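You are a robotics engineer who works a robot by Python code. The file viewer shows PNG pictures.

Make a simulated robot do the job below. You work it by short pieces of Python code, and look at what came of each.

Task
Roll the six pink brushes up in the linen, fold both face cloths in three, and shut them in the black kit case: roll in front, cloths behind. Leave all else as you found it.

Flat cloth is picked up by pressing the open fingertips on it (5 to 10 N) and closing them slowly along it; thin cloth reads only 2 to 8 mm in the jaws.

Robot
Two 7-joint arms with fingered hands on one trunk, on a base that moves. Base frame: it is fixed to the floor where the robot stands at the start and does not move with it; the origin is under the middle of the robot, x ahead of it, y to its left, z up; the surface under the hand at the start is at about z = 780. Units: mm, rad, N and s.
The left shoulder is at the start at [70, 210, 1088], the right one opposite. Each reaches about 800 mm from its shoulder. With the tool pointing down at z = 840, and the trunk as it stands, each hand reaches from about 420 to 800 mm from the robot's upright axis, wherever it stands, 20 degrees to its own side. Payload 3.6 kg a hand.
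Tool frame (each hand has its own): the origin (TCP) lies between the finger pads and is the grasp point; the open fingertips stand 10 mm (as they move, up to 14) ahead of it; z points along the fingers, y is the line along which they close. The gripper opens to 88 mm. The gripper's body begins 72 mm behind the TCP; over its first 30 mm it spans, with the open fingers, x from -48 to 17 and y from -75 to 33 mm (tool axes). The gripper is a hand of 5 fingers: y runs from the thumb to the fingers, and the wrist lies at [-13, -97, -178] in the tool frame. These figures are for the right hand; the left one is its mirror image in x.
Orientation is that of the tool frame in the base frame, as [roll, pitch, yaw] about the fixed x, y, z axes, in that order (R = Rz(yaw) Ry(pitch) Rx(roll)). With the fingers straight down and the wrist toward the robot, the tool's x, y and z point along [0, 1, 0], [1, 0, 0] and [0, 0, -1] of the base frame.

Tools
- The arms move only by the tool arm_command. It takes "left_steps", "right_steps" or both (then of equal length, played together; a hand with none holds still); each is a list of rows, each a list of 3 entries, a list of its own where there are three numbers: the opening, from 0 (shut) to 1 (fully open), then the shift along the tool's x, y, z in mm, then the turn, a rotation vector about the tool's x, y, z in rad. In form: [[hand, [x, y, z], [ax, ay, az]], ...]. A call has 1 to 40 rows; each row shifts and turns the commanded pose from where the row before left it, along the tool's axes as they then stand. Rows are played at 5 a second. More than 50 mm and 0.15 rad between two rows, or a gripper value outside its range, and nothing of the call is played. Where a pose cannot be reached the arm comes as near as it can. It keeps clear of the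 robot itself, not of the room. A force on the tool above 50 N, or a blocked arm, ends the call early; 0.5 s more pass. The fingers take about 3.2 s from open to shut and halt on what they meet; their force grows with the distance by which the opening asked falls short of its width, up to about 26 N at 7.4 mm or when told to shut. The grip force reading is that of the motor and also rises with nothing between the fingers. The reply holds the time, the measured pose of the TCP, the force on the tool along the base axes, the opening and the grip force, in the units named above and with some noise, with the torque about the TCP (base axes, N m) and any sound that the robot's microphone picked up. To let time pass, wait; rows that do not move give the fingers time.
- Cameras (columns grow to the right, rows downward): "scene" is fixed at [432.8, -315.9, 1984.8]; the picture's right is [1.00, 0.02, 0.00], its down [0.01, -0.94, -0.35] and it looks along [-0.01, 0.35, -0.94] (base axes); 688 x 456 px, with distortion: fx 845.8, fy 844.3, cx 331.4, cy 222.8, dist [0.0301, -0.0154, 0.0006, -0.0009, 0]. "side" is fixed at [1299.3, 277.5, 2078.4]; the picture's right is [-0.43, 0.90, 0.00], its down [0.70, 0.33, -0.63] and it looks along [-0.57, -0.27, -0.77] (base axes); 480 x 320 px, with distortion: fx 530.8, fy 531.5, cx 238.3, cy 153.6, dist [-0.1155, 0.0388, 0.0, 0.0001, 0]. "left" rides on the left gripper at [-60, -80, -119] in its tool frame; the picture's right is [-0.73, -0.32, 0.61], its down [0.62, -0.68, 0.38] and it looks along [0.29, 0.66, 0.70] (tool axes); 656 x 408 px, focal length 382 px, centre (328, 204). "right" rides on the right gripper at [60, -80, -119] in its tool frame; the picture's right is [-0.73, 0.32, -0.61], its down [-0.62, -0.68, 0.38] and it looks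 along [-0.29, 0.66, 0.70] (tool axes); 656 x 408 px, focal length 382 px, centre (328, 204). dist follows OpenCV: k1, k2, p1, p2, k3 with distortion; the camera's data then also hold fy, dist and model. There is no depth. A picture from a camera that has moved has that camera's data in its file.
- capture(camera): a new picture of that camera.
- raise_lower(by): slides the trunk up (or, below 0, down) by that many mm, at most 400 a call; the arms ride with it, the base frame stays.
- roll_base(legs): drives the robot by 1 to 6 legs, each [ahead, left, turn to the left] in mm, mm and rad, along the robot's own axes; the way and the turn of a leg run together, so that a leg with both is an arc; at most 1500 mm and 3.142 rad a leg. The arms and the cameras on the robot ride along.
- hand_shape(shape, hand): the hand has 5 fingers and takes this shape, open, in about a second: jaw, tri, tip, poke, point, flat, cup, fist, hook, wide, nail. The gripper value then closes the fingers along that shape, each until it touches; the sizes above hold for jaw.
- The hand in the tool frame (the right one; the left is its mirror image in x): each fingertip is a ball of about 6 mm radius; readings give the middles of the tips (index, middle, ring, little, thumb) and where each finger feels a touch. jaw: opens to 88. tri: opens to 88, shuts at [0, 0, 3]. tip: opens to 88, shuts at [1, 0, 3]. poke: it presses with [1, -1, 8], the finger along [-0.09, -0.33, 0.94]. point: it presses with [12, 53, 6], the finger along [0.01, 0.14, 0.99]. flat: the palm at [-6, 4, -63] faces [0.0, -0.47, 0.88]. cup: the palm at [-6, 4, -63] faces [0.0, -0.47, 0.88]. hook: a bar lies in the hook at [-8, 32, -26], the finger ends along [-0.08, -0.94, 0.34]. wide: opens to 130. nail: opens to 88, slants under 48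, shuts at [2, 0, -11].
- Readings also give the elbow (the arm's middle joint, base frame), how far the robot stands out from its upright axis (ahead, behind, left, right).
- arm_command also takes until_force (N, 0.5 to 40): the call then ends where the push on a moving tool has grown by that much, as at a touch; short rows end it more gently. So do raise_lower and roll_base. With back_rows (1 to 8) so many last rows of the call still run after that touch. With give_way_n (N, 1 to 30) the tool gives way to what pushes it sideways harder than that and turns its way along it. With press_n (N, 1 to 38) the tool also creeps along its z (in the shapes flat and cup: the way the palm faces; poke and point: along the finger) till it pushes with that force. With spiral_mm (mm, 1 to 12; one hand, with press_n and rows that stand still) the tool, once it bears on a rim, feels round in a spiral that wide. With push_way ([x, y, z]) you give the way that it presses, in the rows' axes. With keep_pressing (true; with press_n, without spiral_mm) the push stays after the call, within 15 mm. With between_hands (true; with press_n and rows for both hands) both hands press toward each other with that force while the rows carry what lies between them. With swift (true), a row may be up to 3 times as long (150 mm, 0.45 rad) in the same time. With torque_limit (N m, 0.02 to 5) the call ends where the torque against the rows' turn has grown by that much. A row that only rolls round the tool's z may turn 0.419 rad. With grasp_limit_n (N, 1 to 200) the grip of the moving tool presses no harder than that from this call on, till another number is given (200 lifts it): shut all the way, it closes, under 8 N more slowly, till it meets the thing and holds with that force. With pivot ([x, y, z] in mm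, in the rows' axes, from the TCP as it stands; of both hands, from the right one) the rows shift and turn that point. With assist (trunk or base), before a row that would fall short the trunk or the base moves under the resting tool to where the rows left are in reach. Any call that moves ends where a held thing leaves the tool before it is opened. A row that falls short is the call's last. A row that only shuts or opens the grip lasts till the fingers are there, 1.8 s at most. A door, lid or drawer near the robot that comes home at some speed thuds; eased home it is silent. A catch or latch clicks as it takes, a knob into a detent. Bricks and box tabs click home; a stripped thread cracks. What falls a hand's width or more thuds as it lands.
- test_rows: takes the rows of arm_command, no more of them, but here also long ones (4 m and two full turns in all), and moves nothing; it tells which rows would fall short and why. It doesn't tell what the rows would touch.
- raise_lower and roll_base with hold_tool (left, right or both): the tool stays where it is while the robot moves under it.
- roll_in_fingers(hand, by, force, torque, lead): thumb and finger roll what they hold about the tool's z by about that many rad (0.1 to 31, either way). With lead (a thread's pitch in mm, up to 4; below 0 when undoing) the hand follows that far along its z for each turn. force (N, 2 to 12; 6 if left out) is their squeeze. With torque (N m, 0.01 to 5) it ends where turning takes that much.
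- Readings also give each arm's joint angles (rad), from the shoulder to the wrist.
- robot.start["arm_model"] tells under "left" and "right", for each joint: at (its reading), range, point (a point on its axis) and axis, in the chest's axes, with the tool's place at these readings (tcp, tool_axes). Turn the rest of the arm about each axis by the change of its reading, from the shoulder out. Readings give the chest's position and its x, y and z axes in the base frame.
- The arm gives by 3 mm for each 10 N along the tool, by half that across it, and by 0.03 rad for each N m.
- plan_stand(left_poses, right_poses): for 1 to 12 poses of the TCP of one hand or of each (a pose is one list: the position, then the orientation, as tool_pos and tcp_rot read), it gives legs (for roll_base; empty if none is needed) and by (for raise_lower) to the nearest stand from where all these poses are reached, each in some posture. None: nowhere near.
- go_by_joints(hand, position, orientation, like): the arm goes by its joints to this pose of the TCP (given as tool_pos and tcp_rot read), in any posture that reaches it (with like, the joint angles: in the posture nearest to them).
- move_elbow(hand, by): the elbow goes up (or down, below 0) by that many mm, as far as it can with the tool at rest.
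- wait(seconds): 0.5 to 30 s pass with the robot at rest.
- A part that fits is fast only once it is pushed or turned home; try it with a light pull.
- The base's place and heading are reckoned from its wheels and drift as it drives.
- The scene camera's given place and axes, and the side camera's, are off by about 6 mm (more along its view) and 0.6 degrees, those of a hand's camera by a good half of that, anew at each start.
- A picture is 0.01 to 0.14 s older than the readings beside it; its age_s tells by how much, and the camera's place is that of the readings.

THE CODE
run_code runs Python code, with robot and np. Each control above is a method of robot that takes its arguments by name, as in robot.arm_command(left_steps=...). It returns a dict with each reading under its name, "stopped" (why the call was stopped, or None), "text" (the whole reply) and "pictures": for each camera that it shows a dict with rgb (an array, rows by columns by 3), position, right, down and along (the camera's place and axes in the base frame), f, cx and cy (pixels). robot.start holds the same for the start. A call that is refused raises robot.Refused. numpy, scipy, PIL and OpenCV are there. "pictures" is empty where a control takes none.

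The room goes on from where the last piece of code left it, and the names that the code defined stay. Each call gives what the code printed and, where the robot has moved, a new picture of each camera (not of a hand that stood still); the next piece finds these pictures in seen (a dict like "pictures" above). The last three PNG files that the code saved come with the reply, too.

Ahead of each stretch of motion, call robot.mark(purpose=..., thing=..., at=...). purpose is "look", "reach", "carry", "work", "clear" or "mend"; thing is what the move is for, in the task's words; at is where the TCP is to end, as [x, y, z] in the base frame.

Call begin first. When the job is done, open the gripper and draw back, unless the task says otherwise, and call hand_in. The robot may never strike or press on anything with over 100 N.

Request:
begin()

```text
The code runs in /workdir/runs/start0.
time: 0.0
left_tool_pos: [449.8, 165.7, 1051.7]
left_tcp_rot: [3.142, 0.002, 1.574]
left_ft_force: [0.0, 0.0, 0.0]
left_torque: [0.0, 0.0, 0.0]
left_gripper_width: 87.6
left_finger_force: 0.1
left_shape: jaw
left_fingertips: [[-4.9, 48.9, 3.0], [9.1, 49.9, 3.1], [23.5, 49.6, 0.0], [36.1, 48.1, -16.1], [0.4, -50.7, 1.3]]
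left_joint angles: [-0.37, 2.402, 0.714, 2.229, 1.635, -0.972, 1.299]
left_elbow: [177.0, 403.0, 1303.0]
right_tool_pos: [502.0, -266.5, 1033.5]
right_tcp_rot: [3.142, -0.004, 1.573]
right_ft_force: [0.0, 0.0, 0.0]
right_torque: [0.0, 0.0, 0.0]
right_gripper_width: 87.6
right_finger_force: 0.0
right_shape: jaw
right_fingertips: [[5.2, 48.7, 1.3], [-9.4, 50.0, 3.1], [-22.2, 49.5, -0.2], [-35.9, 47.9, -16.7], [0.2, -50.3, 0.4]]
right_joint angles: [-0.298, 2.334, 0.368, 2.046, 1.693, -0.761, 0.923]
right_elbow: [160.0, -425.0, 1290.0]
trunk travel left (down, up): [-624.0, 316.0]
robot x, y, heading: [0.7, -1.6, 0.0]
stands out: [570.0, 270.0, 480.0, 500.0]
chest position: [2.3, -0.3, 1087.8]
chest axes: [[1.0, 0.0, -0.0021], [0.0, 1.0, 0.0002], [0.0021, -0.0002, 1.0]]
at 0 s; pictures: scene, right, left, side
```

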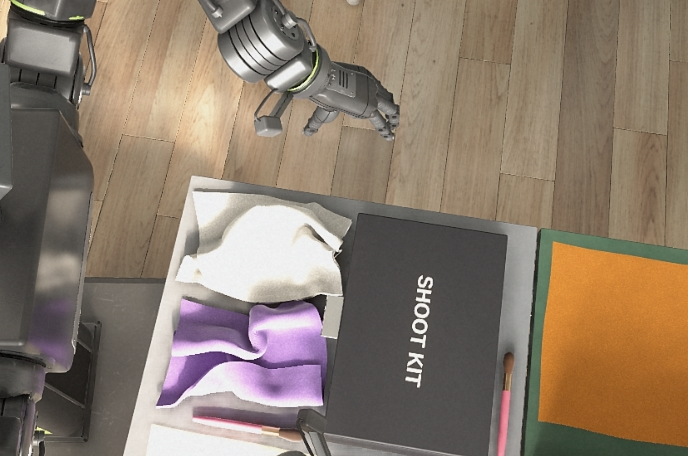

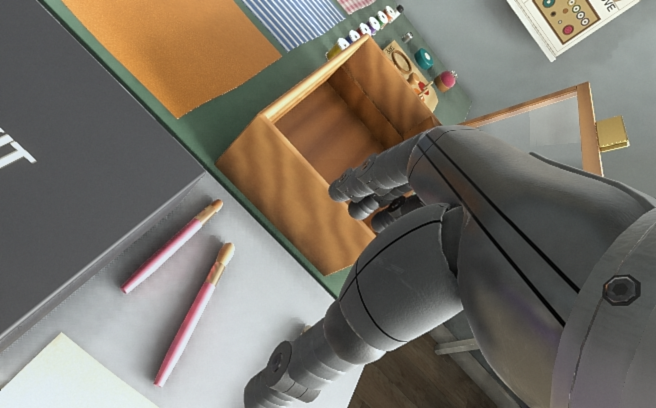

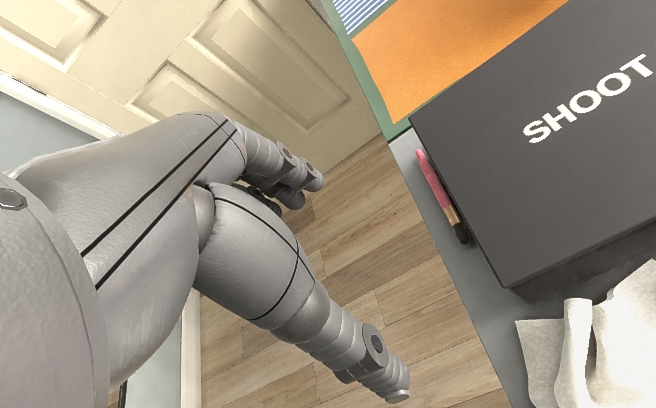

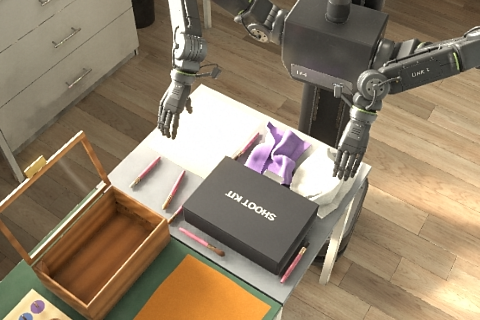

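```python
import cv2, numpy as np, os
from PIL import Image
print(robot.start.keys())
P=robot.start['pictures']
for k,v in P.items():
    print(k,{a:(b if a!='rgb' else b.shape) for a,b in v.items()})
def save(img,name,s=2,crop=None):
    if crop is not None:
        x0,y0,x1,y1=crop; img=img[y0:y1,x0:x1]
    im=cv2.resize(np.ascontiguousarray(img),None,fx=s,fy=s,interpolation=cv2.INTER_CUBIC)
    Image.fromarray(im).save(name)
save(P['side']['rgb'],'side.png',3)
save(P['scene']['rgb'],'scene.png',2)
print(robot.start['arm_model'])
print([m for m in dir(robot) if not m.startswith('_')])
```

```text
dict_keys(['stopped', 'text', 'time', 'left_tool_pos', 'left_tcp_rot', 'left_ft_force', 'left_torque', 'left_gripper_width', 'left_finger_force', 'left_shape', 'left_fingertips', 'left_joint angles', 'left_elbow', 'right_tool_pos', 'right_tcp_rot', 'right_ft_force', 'right_torque', 'right_gripper_width', 'right_finger_force', 'right_shape', 'right_fingertips', 'right_joint angles', 'right_elbow', 'trunk travel left (down, up)', 'robot x, y, heading', 'stands out', 'chest position', 'chest axes', 'pictures', 'arm_model'])
scene {'position': array([ 432.8, -315.9, 1984.8]), 'right': array([0.9999, 0.0157, 0.    ]), 'down': array([ 0.0147, -0.9351, -0.354 ]), 'along': array([-0.0055,  0.354 , -0.9352]), 'f': 845.8, 'cx': 331.4, 'cy': 222.8, 'fy': 844.3, 'dist': array([ 0.0301, -0.0154,  0.0006, -0.0009,  0.    ]), 'model': 'radial', 'age_s': 0.131, 'rgb': (456, 688, 3)}
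right {'position': array([ 422.4, -207.3, 1153.1]), 'right': array([ 0.3235, -0.7271,  0.6056]), 'down': array([-0.6812, -0.6231, -0.3843]), 'along': array([ 0.6568, -0.2882, -0.6968]), 'f': 381.8, 'cx': 328.0, 'cy': 204.0, 'age_s': 0.125, 'rgb': (408, 656, 3)}
left {'position': array([ 370.9,  106.6, 1172.8]), 'right': array([-0.3212, -0.7288, -0.6047]), 'down': array([-0.6835,  0.6204, -0.3846]), 'along': array([ 0.6555,  0.2898, -0.6974]), 'f': 381.8, 'cx': 328.0, 'cy': 204.0, 'age_s': 0.117, 'rgb': (408, 656, 3)}
side {'position': array([1299.3,  277.5, 2078.4]), 'right': array([-0.4264,  0.9045,  0.    ]), 'down': array([ 0.6991,  0.3296, -0.6345]), 'along': array([-0.5739, -0.2706, -0.7729]), 'f': 530.8, 'cx': 238.3, 'cy': 153.6, 'fy': 531.5, 'dist': array([-1.155e-01,  3.880e-02,  0.000e+00,  1.000e-04,  0.000e+00]), 'model': 'radial', 'age_s': 0.118, 'rgb': (320, 480, 3)}
{'left': {'at': [-0.37071, 2.4014, 0.71314, 2.22966, 1.6352, -0.97285, 1.29887], 'range': [[-1.15192, 2.96706], [-0.40143, 2.56563], [-2.56563, 2.56563], [0.03491, 2.51327], [-2.86234, 2.86234], [-1.41372, 1.41372], [-3.00197, 3.00197]], 'point': [[67.7, 142.6, 0.3], [67.7, 210.6, 0.2], [92.2, 272.6, 63.6], [174.5, 403.5, 215.5], [244.6, 336.3, 204.8], [347.7, 178.9, 143.1], [381.0, 178.9, 99.4]], 'axis': [[0.0, -1.0, 0.0002], [0.9328, -0.0001, -0.3603], [-0.266, -0.6746, -0.6885], [0.4265, 0.5582, -0.7117], [-0.5207, 0.7949, 0.3114], [-0.7655, -0.2732, -0.5826], [-0.6055, -0.0003, 0.7958]], 'slides': [False, False, False, False, False, False, False], 'tcp': [445.4, 166.2, -34.2], 'tool_axes': [[-0.004, 1.0, -0.0026], [1.0, 0.004, 0.0047], [0.0047, -0.0026, -1.0]]}, 'right': {'at': [-0.2981, 2.33403, 0.36844, 2.045, 1.69384, -0.76061, 0.92258], 'range': [[-1.15192, 2.96706], [-0.40143, 2.56563],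 [-2.56563, 2.56563], [0.03491, 2.51327], [-2.86234, 2.86234], [-1.41372, 1.41372], [-3.00197, 3.00197]], 'point': [[67.7, -142.1, 0.3], [67.7, -210.0, 0.3], [86.3, -276.5, 61.2], [157.8, -424.4, 202.6], [247.6, -388.4, 189.3], [399.9, -279.2, 125.4], [433.2, -279.1, 81.6]], 'axis': [[0.0, -1.0, 0.0002], [-0.9565, 0.0001, 0.2917], [0.2017, -0.7224, 0.6614], [-0.1478, 0.6451, 0.7497], [0.7693, 0.5514, -0.3228], [0.635, -0.6041, 0.4814], [0.6058, 0.0028, -0.7956]], 'slides': [False, False, False, False, False, False, False], 'tcp': [497.6, -266.0, -51.9], 'tool_axes': [[-0.0013, 1.0, 0.0026], [1.0, 0.0013, 0.005], [0.005, 0.0026, -1.0]]}}
['Refused', 'start']
at 0 s; pictures: side.png, scene.png
```

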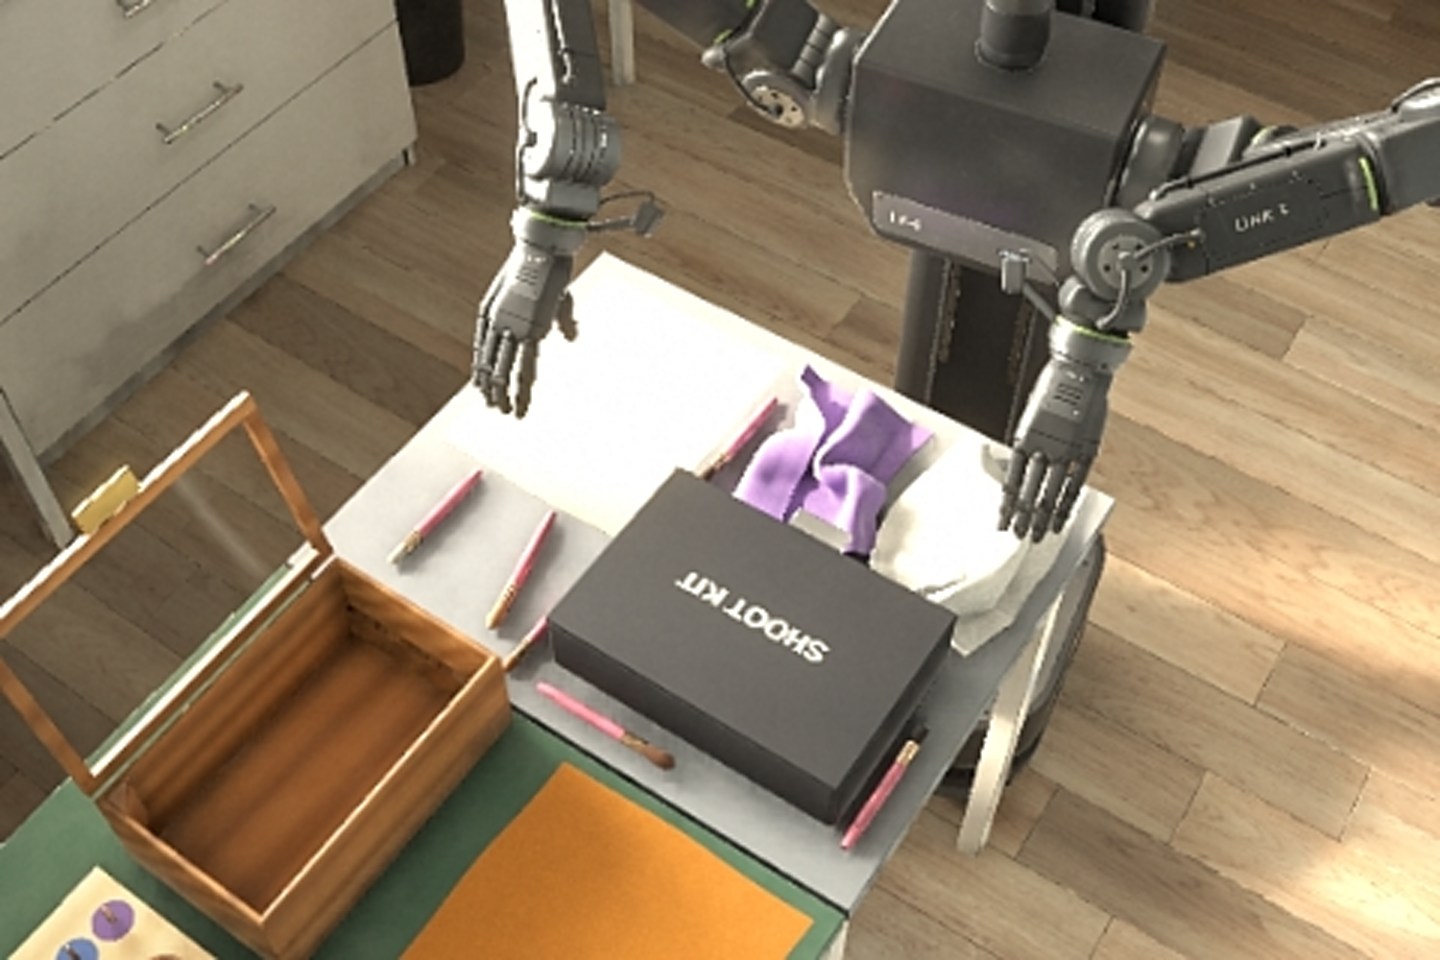

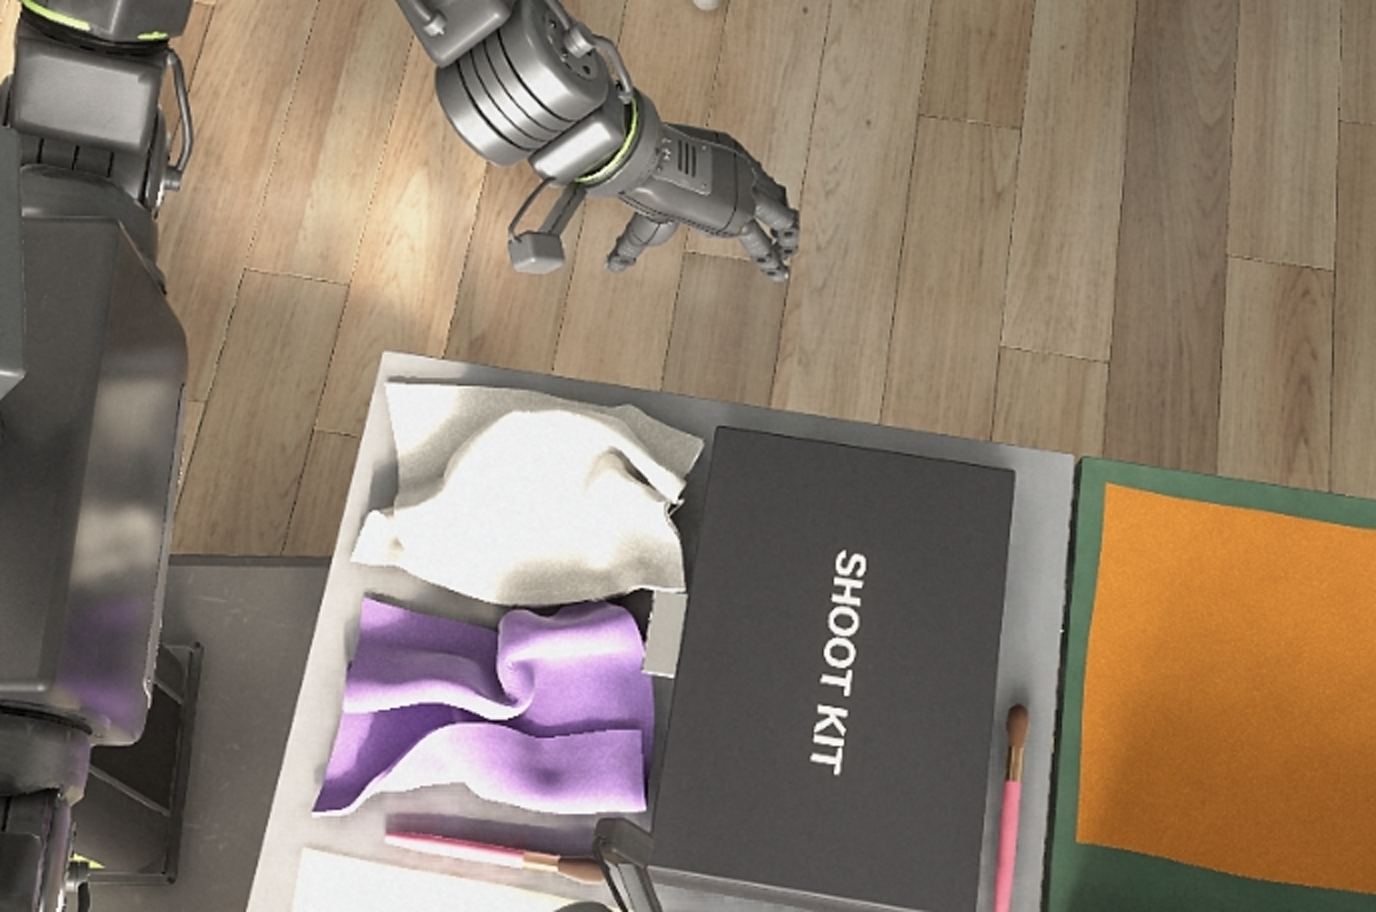

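```python
from scipy.spatial.transform import Rotation as Rot
def Kd(c):
    K=np.array([[c['f'],0,c['cx']],[0,c.get('fy',c['f']),c['cy']],[0,0,1.]])
    d=np.array(c.get('dist',np.zeros(5)),float)
    return K,d
def Rc(c): return np.array([c['right'],c['down'],c['along']],float)
def proj(c,pts):
    pts=np.atleast_2d(np.array(pts,float))
    q=(pts-c['position'])@Rc(c).T
    K,d=Kd(c)
    x=q[:,0]/q[:,2]; y=q[:,1]/q[:,2]
    r2=x*x+y*y
    k=1+d[0]*r2+d[1]*r2**2+d[4]*r2**3
    xd=x*k+2*d[2]*x*y+d[3]*(r2+2*x*x); yd=y*k+d[2]*(r2+2*y*y)+2*d[3]*x*y
    uv=np.stack([K[0,0]*xd+K[0,2],K[1,1]*yd+K[1,2]],1)
    uv[q[:,2]<=0]=-1e4
    return uv
def ray(c,u,v):
    K,d=Kd(c)
    p=cv2.undistortPoints(np.array([[[u,v]]],float),K,d)[0,0]
    w=np.array([p[0],p[1],1.])@Rc(c)
    return w/np.linalg.norm(w)
def onz(c,u,v,z=780):
    w=ray(c,u,v); t=(z-c['position'][2])/w[2]
    return c['position']+t*w
def tri(obs):
    A=np.zeros((3,3));b=np.zeros(3)
    for c,u,v in obs:
        w=ray(c,u,v);M=np.eye(3)-np.outer(w,w);A+=M;b+=M@c['position']
    p=np.linalg.solve(A,b)
    res=[np.linalg.norm(np.cross(p-c['position'],ray(c,u,v))) for c,u,v in obs]
    return p,res
def ortho(c,z=780,xr=(150,900),yr=(-600,250),s=1.4,grid=50,name=None):
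    # picture: up = +x, left = +y
    H=int((xr[1]-xr[0])*s);W=int((yr[1]-yr[0])*s)
    X=xr[1]-(np.arange(H)+.5)/s;Y=yr[1]-(np.arange(W)+.5)/s
    XX,YY=np.meshgrid(X,Y,indexing='ij')
    uv=proj(c,np.stack([XX.ravel(),YY.ravel(),np.full(XX.size,z)],1))
    im=cv2.remap(np.ascontiguousarray(c['rgb']),uv[:,0].reshape(H,W).astype(np.float32),uv[:,1].reshape(H,W).astype(np.float32),cv2.INTER_CUBIC)
    if grid:
        ov=im.copy()
        for x in range(int(np.ceil(xr[0]/grid))*grid,int(xr[1]),grid):
            r=int((xr[1]-x)*s);cv2.line(ov,(0,r),(W,r),(0,200,255),1)
        for y in range(int(np.ceil(yr[0]/grid))*grid,int(yr[1]),grid):
            r=int((yr[1]-y)*s);cv2.line(ov,(r,0),(r,H),(0,200,255),1)
        im=cv2.addWeighted(im,.7,ov,.3,0)
        for x in range(int(np.ceil(xr[0]/grid))*grid,int(xr[1]),grid):
            r=int((xr[1]-x)*s);cv2.putText(im,str(x),(2,r-2),0,.45,(255,0,0),1)
        for y in range(int(np.ceil(yr[0]/grid))*grid,int(yr[1]),grid):
            r=int((yr[1]-y)*s);cv2.putText(im,str(y),(r+2,12),0,.45,(255,0,0),1)
    if name: Image.fromarray(im).save(name)
    return im
ortho(P['side'],name='o_side.png');ortho(P['scene'],name='o_scene.png');ortho(P['right'],name='o_right.png')
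```

```text
at 0 s; pictures: o_side.png, o_scene.png, o_right.png
```

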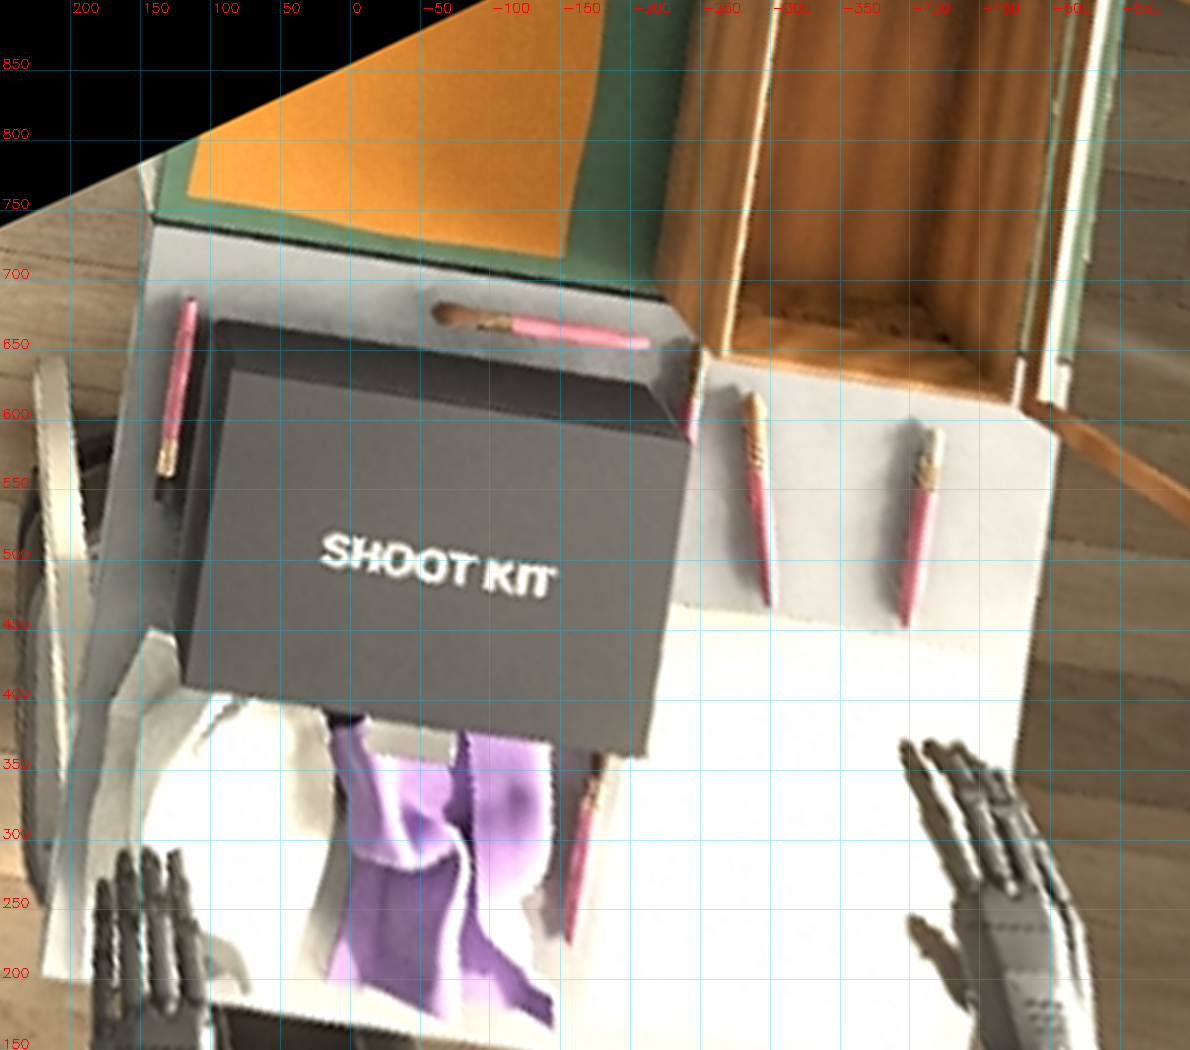

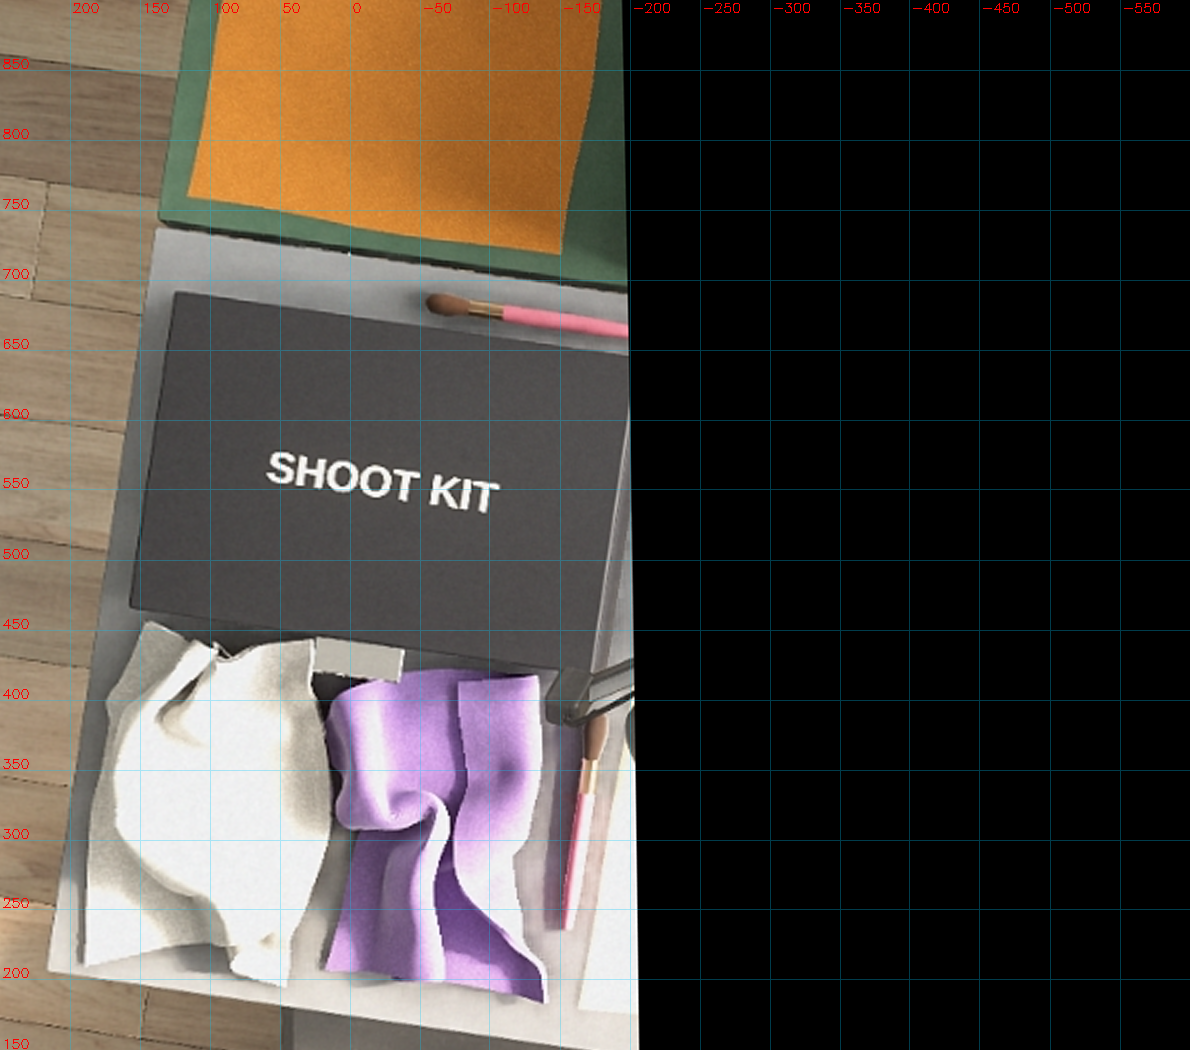

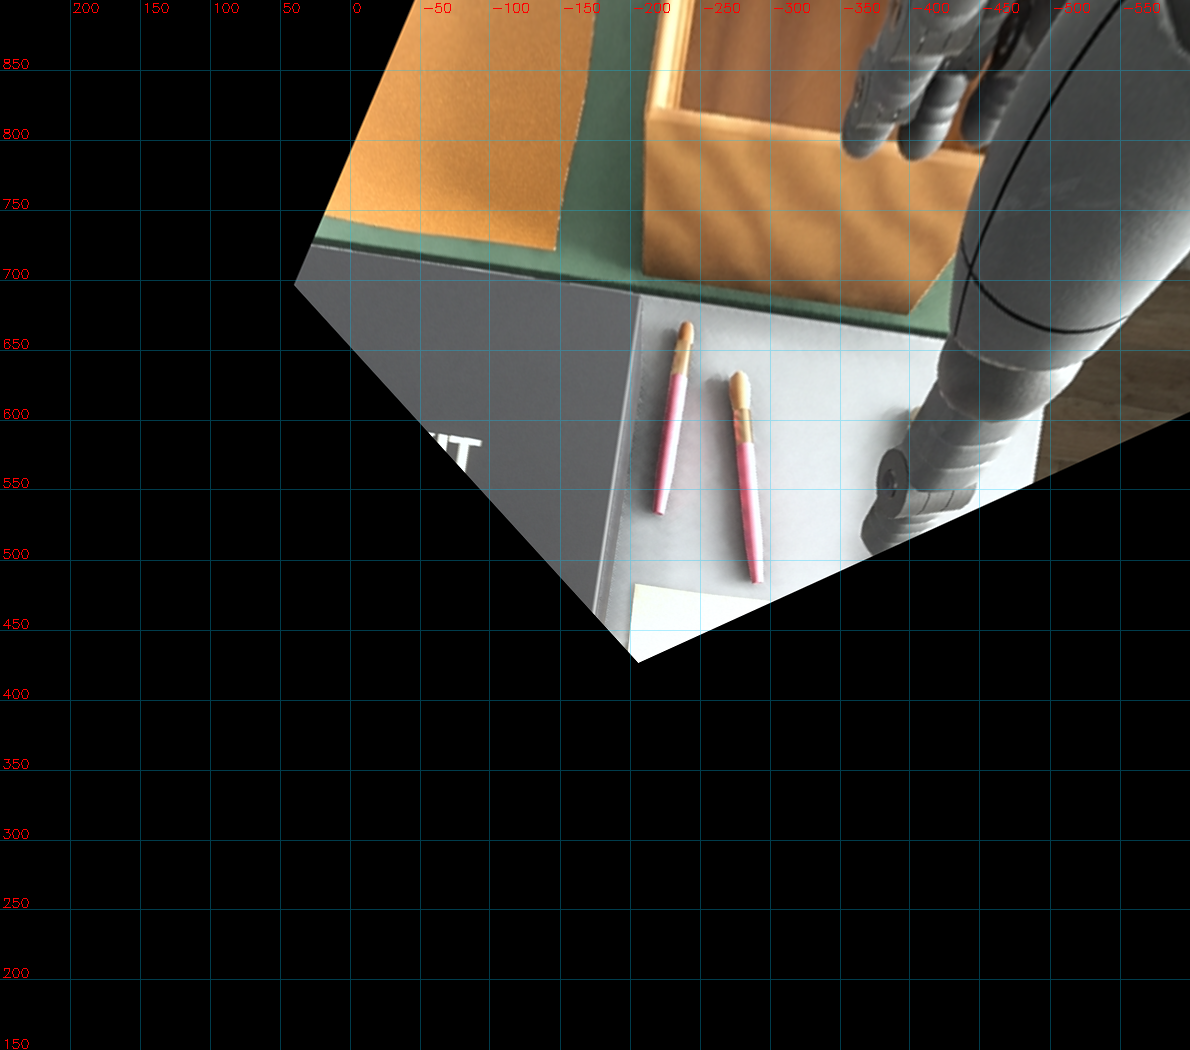

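```python
def cap(cam,n=1):
    cs=[robot.capture(camera=cam)['pictures'][cam] for _ in range(n)]
    c=dict(cs[-1]); c['rgb']=np.mean([k['rgb'].astype(np.float32) for k in cs],0).round().astype(np.uint8)
    return c
S0=cap('side',6);C0=cap('scene',4);L0=cap('left',3);R0=cap('right',3)
def stretch(img,lo,hi):
    return np.clip((img.astype(np.float32)-lo)*255/(hi-lo),0,255).astype(np.uint8)
save(stretch(S0['rgb'],200,255),'a.png',6,(100,70,290,230))
save(stretch(L0['rgb'],0,200),'b.png',3,(360,90,656,408))
save(C0['rgb'],'c.png',4,(130,160,420,456))
```

```text
at 0 s; pictures: a.png, b.png, c.png
```

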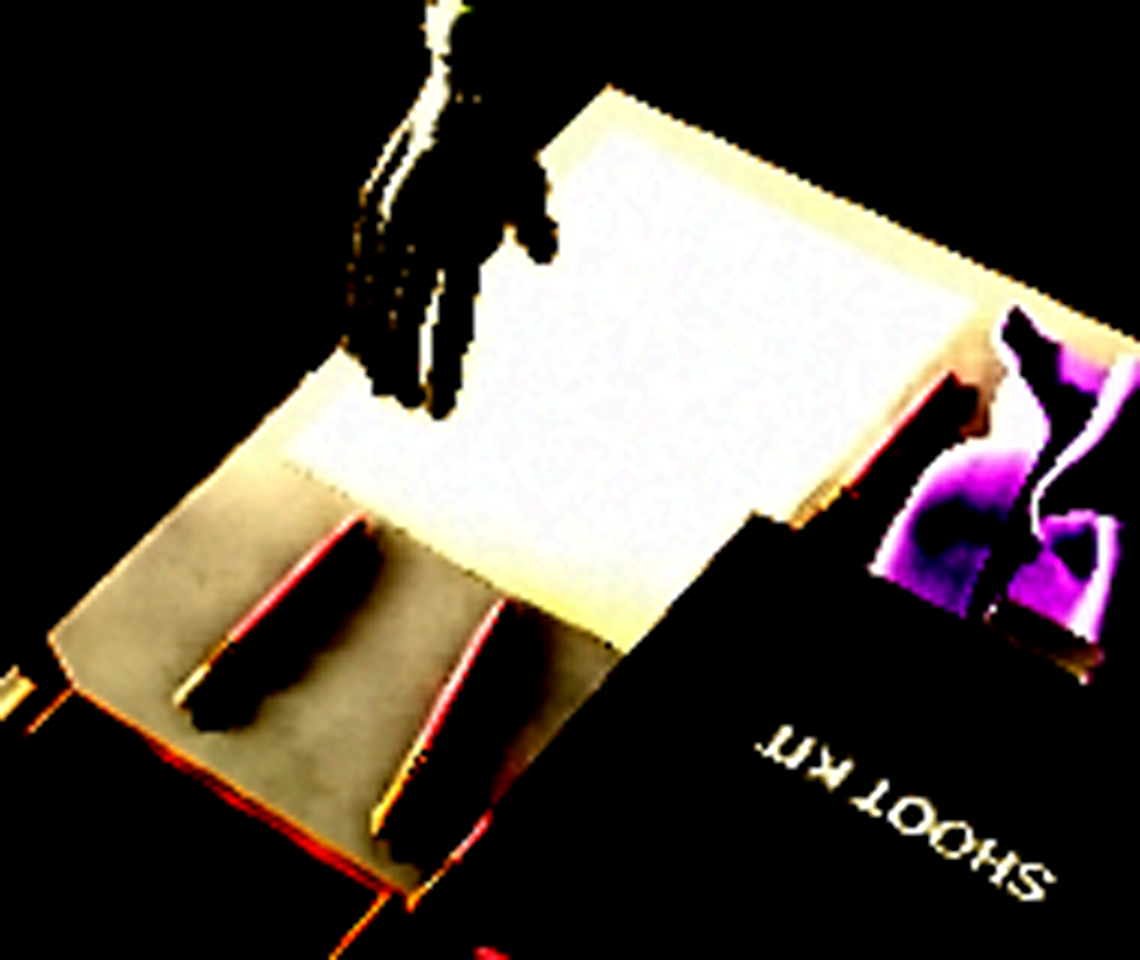

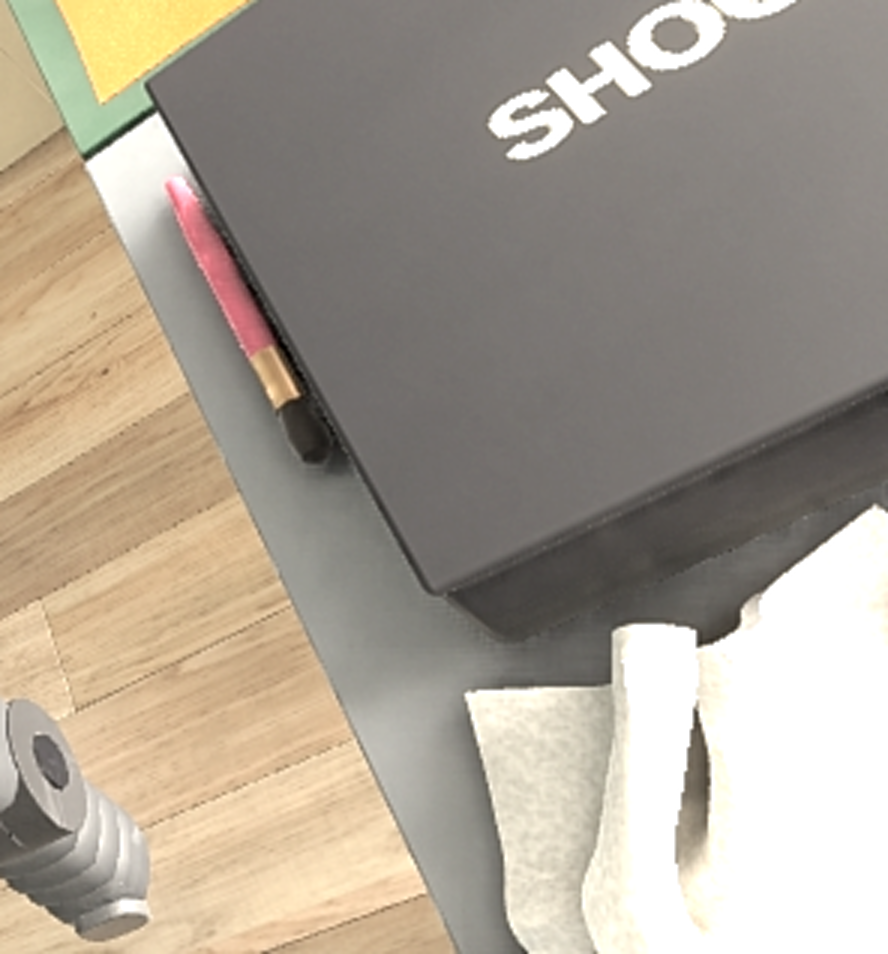

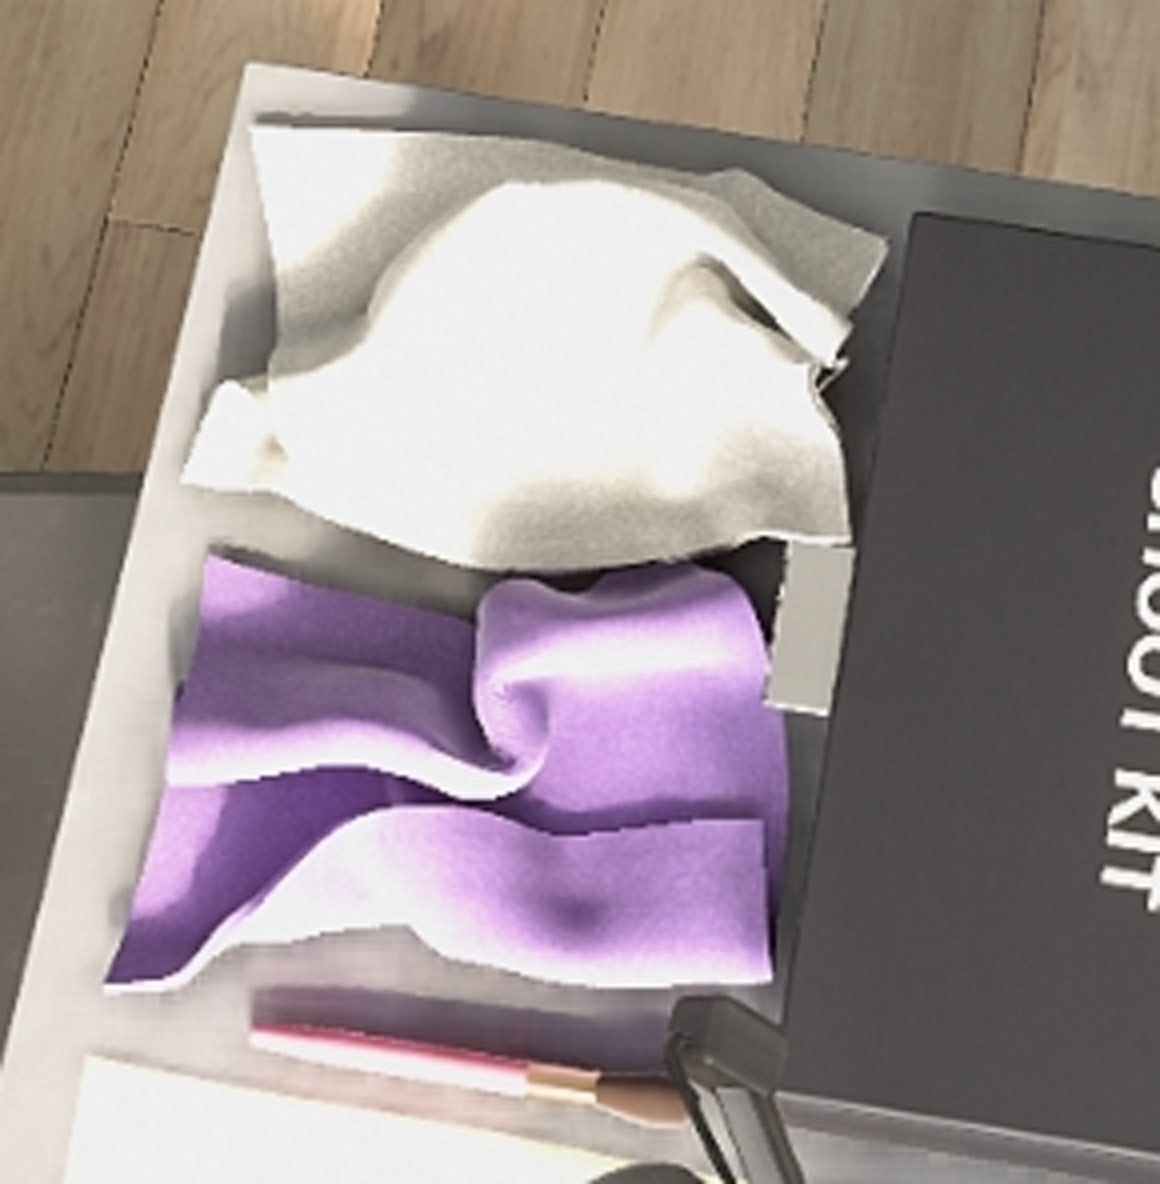

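```python
np.set_printoptions(precision=1,suppress=True)
print('NL',tri([(C0,358.5,213.5),(S0,317.3,204.3),(L0,504,287.3)]))
print('FL',tri([(C0,507.5,235.3),(S0,277.3,263.3),(L0,409,119)]))
print('NR',tri([(C0,324.5,433.7),(S0,225.7,155.3)]))
print('FR',tri([(R0,206,172),(S0,183,207)]))
print('table NL',tri([(C0,191.7,175.7),(S0,371.3,166.3)]))
print('table FL',tri([(C0,537,227.5),(S0,282.5,304.5),(L0,389,143.5)]))
print('tab L',tri([(C0,327,295),(S0,283,180)]),'tab R',tri([(C0,321,335.5),(S0,266,170.5)]))
print('white corner FL',tri([(C0,352,220),(L0,516,320.5),(S0,321,218)]))
for n,p in dict(linNL=(975,300),linNR=(618,128),linFR=(283,458),linFL=(628,655),tabNR=(610,86),tabR=(50,637)).items():
    print(n,onz(S0,100+p[0]/6,70+p[1]/6))
print('lin NL scene',onz(C0,130+90/4,160+1055/4),'FL right',onz(R0,62,333))
save(S0['rgb'],'a.png',6,(160,110,380,320))
save(R0['rgb'],'b.png',3,(0,120,400,408))
```

```text
NL (array([469.3, 127.1, 866.5]), [np.float64(6.674229494850757), np.float64(0.8484992362098915), np.float64(7.022538264642102)])
FL (array([678.6,  98.6, 860.9]), [np.float64(4.964804590455908), np.float64(3.5324657759524305), np.float64(7.289580899341203)])
NR (array([ 420.3, -181.1,  863. ]), [np.float64(2.800689487703533), np.float64(2.8006894877035236)])
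FR (array([ 630.9, -207.3,  859.3]), [np.float64(1.3066981753605573), np.float64(1.3066981753606548)])
table NL (array([205.3, 218.7, 778. ]), [np.float64(2.903282618901867), np.float64(2.9032826189019154)])
table FL (array([742.5, 141.7, 783.6]), [np.float64(7.138139225904351), np.float64(1.6666315650567118), np.float64(6.4884800227067565)])
tab L (array([421.7,   5.9, 850.8]), [np.float64(0.008032910957796801), np.float64(0.008032910957914783)]) tab R (array([414.2, -51.6, 854.5]), [np.float64(0.7977415292263004), np.float64(0.7977415292262243)])
white corner FL (array([462.3, 143.2, 797.9]), [np.float64(7.143904599367964), np.float64(6.863418793017775), np.float64(0.4125251630634032)])
linNL [ 169.6 -165.8  780. ]
linNR [ 132.6 -409.6  780. ]
linFR [ 432.7 -454.7  780. ]
linFL [ 469.9 -226.8  780. ]
tabNR [ 103.  -430.5  780. ]
tabR [ 587.1 -500.8  780. ]
lin NL scene [ 181.4 -163.4  780. ] FL right [ 482.5 -205.   780. ]
at 0 s; pictures: a.png, b.png
```

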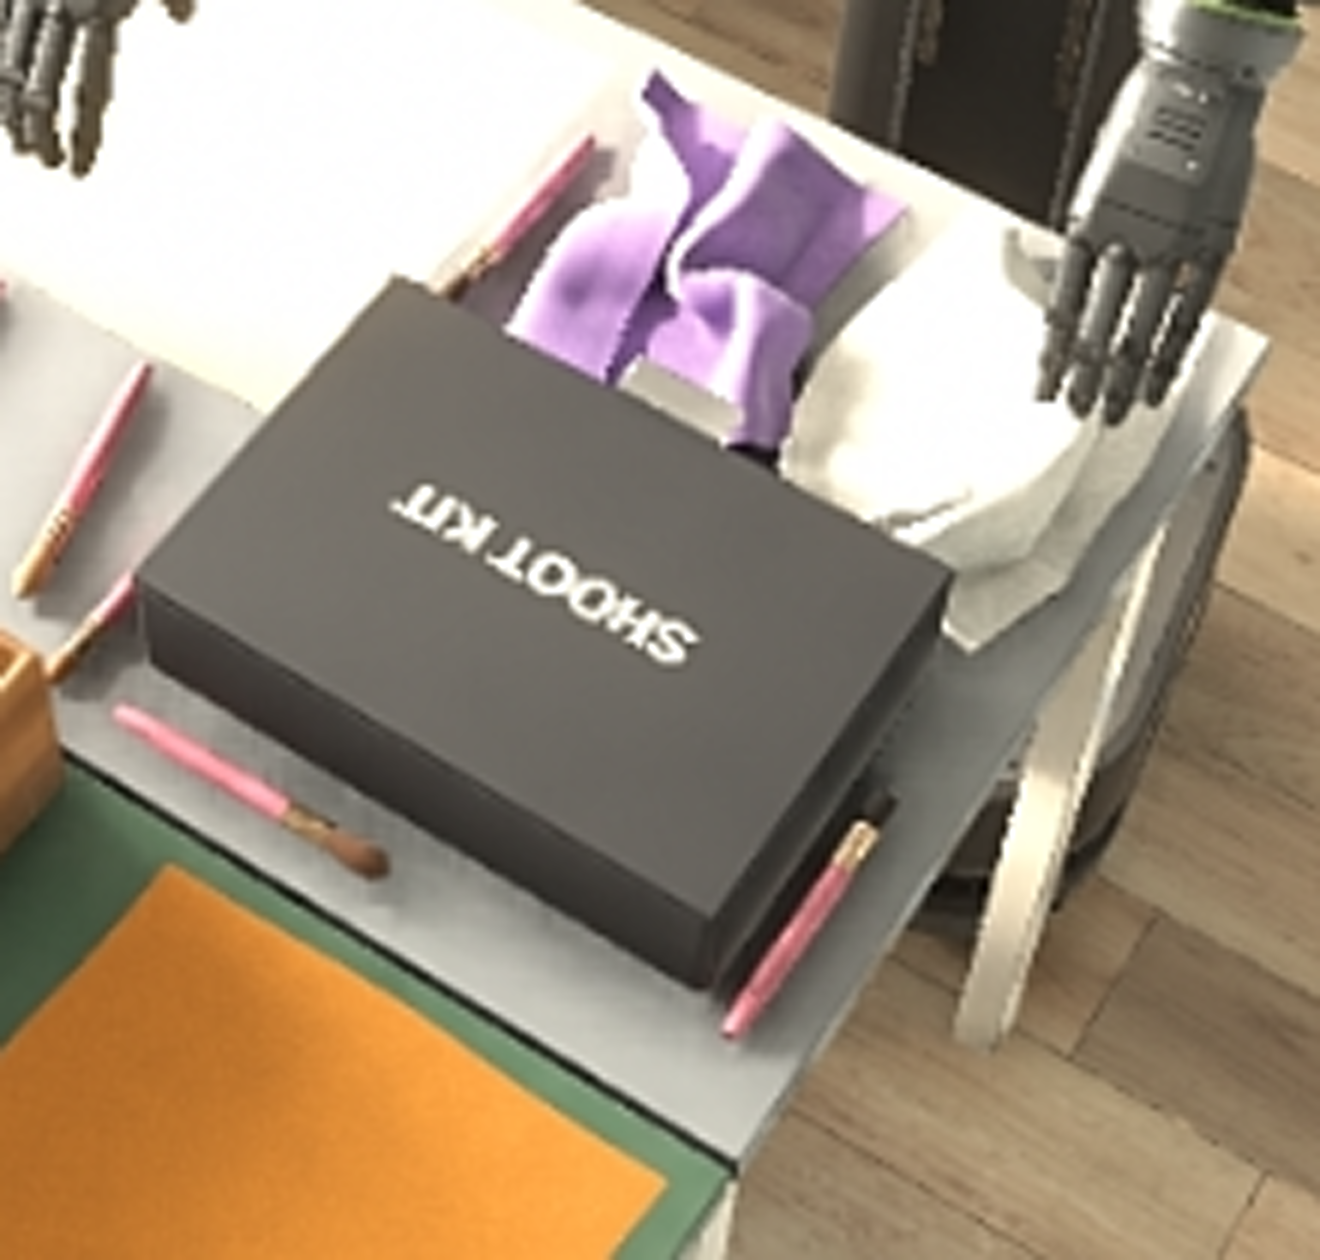

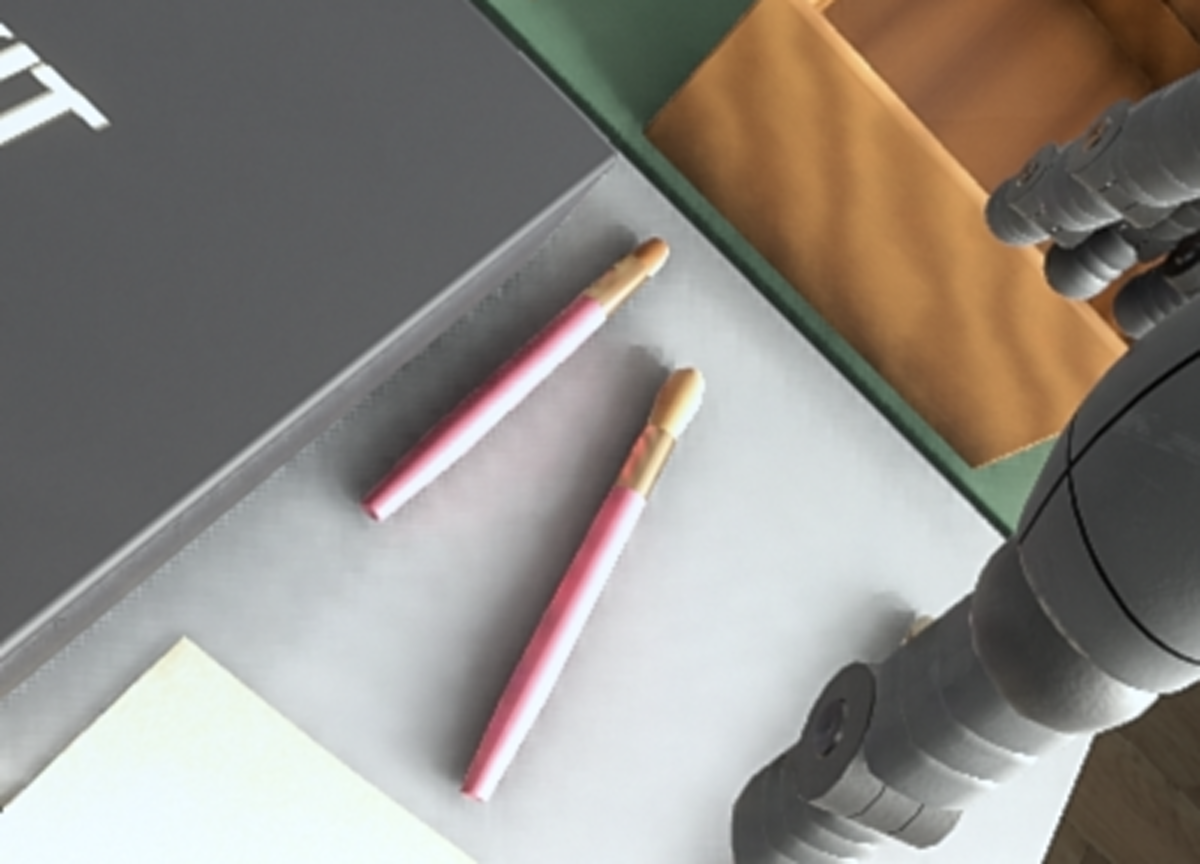

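```python
import time
AM=robot.start['arm_model']
def fk(h,q,full=False):
    m=AM[h];R=np.eye(3);t=np.zeros(3);pts=[];axs=[]
    for i in range(7):
        a=np.array(m['axis'][i]);a=a/np.linalg.norm(a);p=np.array(m['point'][i])
        pts.append(R@p+t);axs.append(R@a)
        Ri=Rot.from_rotvec(a*(q[i]-m['at'][i])).as_matrix()
        t=R@(p-Ri@p)+t;R=R@Ri
    T=R@np.array(m['tcp'])+t;A=R@np.array(m['tool_axes']).T
    return (T,A,np.array(pts),np.array(axs)) if full else (T,A)
for h in ('left','right'):
    T,A,pts,axs=fk(h,AM[h]['at'],True)
    print(h,np.linalg.norm(pts[3]-pts[1]),np.linalg.norm(pts[5]-pts[3]),(pts[5]-T)@A,(pts[6]-T)@A,np.round(axs[6]@A,2))
TH=np.radians(-8.3)
def Rz(a): return Rot.from_euler('z',a).as_matrix()
R_DOWN=np.array([[0,1,0],[1,0,0],[0,0,-1.]])
def ori(yaw=0,pitch=0,lean=0):
    # degrees. yaw about base z; pitch>0: wrist goes up and forward (hand rolls forward); lean about the pinch line
    return Rz(np.radians(yaw))@R_DOWN@Rot.from_euler('x',np.radians(pitch)).as_matrix()@Rot.from_euler('y',np.radians(lean)).as_matrix()
def rpy(R): return list(Rot.from_matrix(R).as_euler('xyz'))
print(ori(0,20,0)@np.array([-13,-97,-178]),ori(0,0,20)@np.array([-13,-97,-178]))
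def pose(p,R): return [float(v) for v in p]+[float(v) for v in rpy(R)]
for nm,kw in dict(
  B1=dict(left_poses=[pose([620,140,790],ori(-98))]),
  B2a=dict(right_poses=[pose([685,-135,790],ori(172))]),
  B2l=dict(left_poses=[pose([685,-135,790],ori(-188))]),
  B2b=dict(right_poses=[pose([690,-135,790],ori(-8,10))]),
  B3=dict(right_poses=[pose([600,-245,790],ori(82))]),
  B6=dict(right_poses=[pose([310,-165,790],ori(82))]),
  near=dict(right_poses=[pose([220,-300,790],ori(-8))]),
  nearL=dict(left_poses=[pose([220,-300,790],ori(-8))]),
  far=dict(right_poses=[pose([400,-320,790],ori(-8))]),
  farL=dict(left_poses=[pose([400,-320,790],ori(-8))]),
  ).items():
    try: print(nm,robot.plan_stand(**kw)['text'])
    except Exception as e: print(nm,'ERR',e)
```

```text
left 308.17323050518195 292.7202760315725 [  12.6  -96.8 -177.8] [  12.6  -63.7 -133.9] [ 0.  -0.6 -0.8]
right 308.2379924668599 292.6692501784224 [ -12.6  -96.8 -177.8] [ -12.7  -63.7 -133.9] [-0.   0.6  0.8]
[-30.3 -13.  200.4] [-97.  -73.1 162.8]
B1 legs: [[75.0, -75.0, 0.0], [0.0, 0.0, -0.262]]
by: 0.0
B2a legs: [[450.0, 450.0, 0.0]]
by: 0.0
B2l legs: [[375.0, -675.0, 0.0]]
by: 0.0
B2b legs: [[0.0, 0.0, 0.524]]
by: 0.0
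B3 legs: [[75.0, -75.0, 0.0]]
by: 0.0
B6 legs: []
by: 0.0
near legs: []
by: 100.0
nearL legs: [[-150.0, -75.0, 0.0]]
by: 0.0
far legs: []
by: 0.0
farL legs: [[0.0, -75.0, 0.0], [0.0, 0.0, -0.262]]
by: 0.0
at 0 s; pictures: scene, side
```

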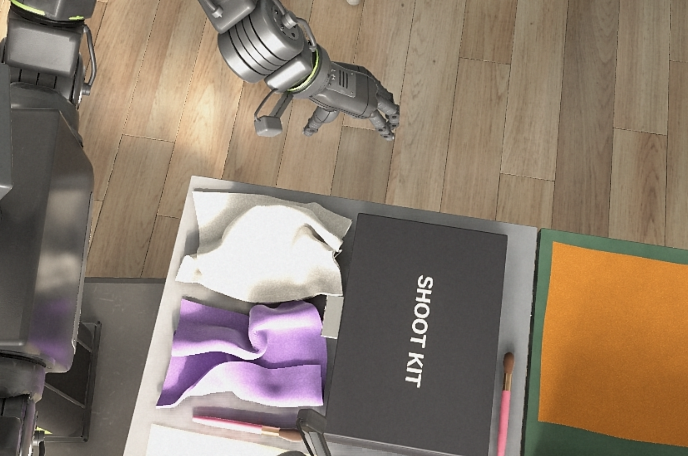

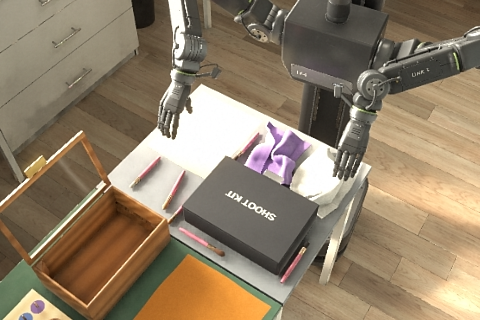

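```python
print('leg foot',onz(S0,323,284,0),'leg top',[onz(S0,353,200,z) for z in (300,500,740)])
print('other leg',onz(S0,281,318,400), onz(S0,207,27,0), onz(S0,20,180,0),onz(S0,143,22,0),onz(S0,137,53,0))
for z in (0,100,200,300,400): print(z,'base edge',onz(C0,90,279,z),onz(C0,165,279,z),'side',onz(S0,367,182,z),onz(S0,340,258,z),onz(S0,317,261,z))
save(S0['rgb'],'a.png',6,(280,130,420,320))
save(C0['rgb'],'b.png',4,(0,240,200,456))
save(S0['rgb'],'c.png',4,(0,0,300,200))
```

```text
leg foot [250.4 181.    0. ] leg top [array([  0.4, 181. , 300. ]), array([146.5, 191.8, 500. ]), array([321.8, 204.8, 740. ])]
other leg [625.8 115.4 400. ] [-1099.  -1073.1     0. ] [  370.8 -1357.5     0. ] [ -973.3 -1473.2     0. ] [ -694.5 -1341.      0. ]
0 base edge [-165.5  279.4   -0. ] [ 16.9 282.    0. ] side [-349.9  195.1    0. ] [101.7 206.9   0. ] [158.1 119.8   0. ]
100 base edge [-135.3  249.4  100. ] [ 37.9 251.9 100. ] side [-270.6  199.   100. ] [159.3 210.3 100. ] [213.  127.4 100. ]
200 base edge [-105.2  219.4  200. ] [ 58.9 221.8 200. ] side [-191.2  203.   200. ] [216.9 213.7 200. ] [267.9 135.  200. ]
300 base edge [-75.  189.4 300. ] [ 79.8 191.6 300. ] side [-111.9  207.   300. ] [274.6 217.1 300. ] [322.8 142.6 300. ]
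400 base edge [-44.9 159.4 400. ] [100.8 161.5 400. ] side [-32.5 210.9 400. ] [332.2 220.5 400. ] [377.7 150.1 400. ]
at 0 s; pictures: a.png, b.png, c.png
```

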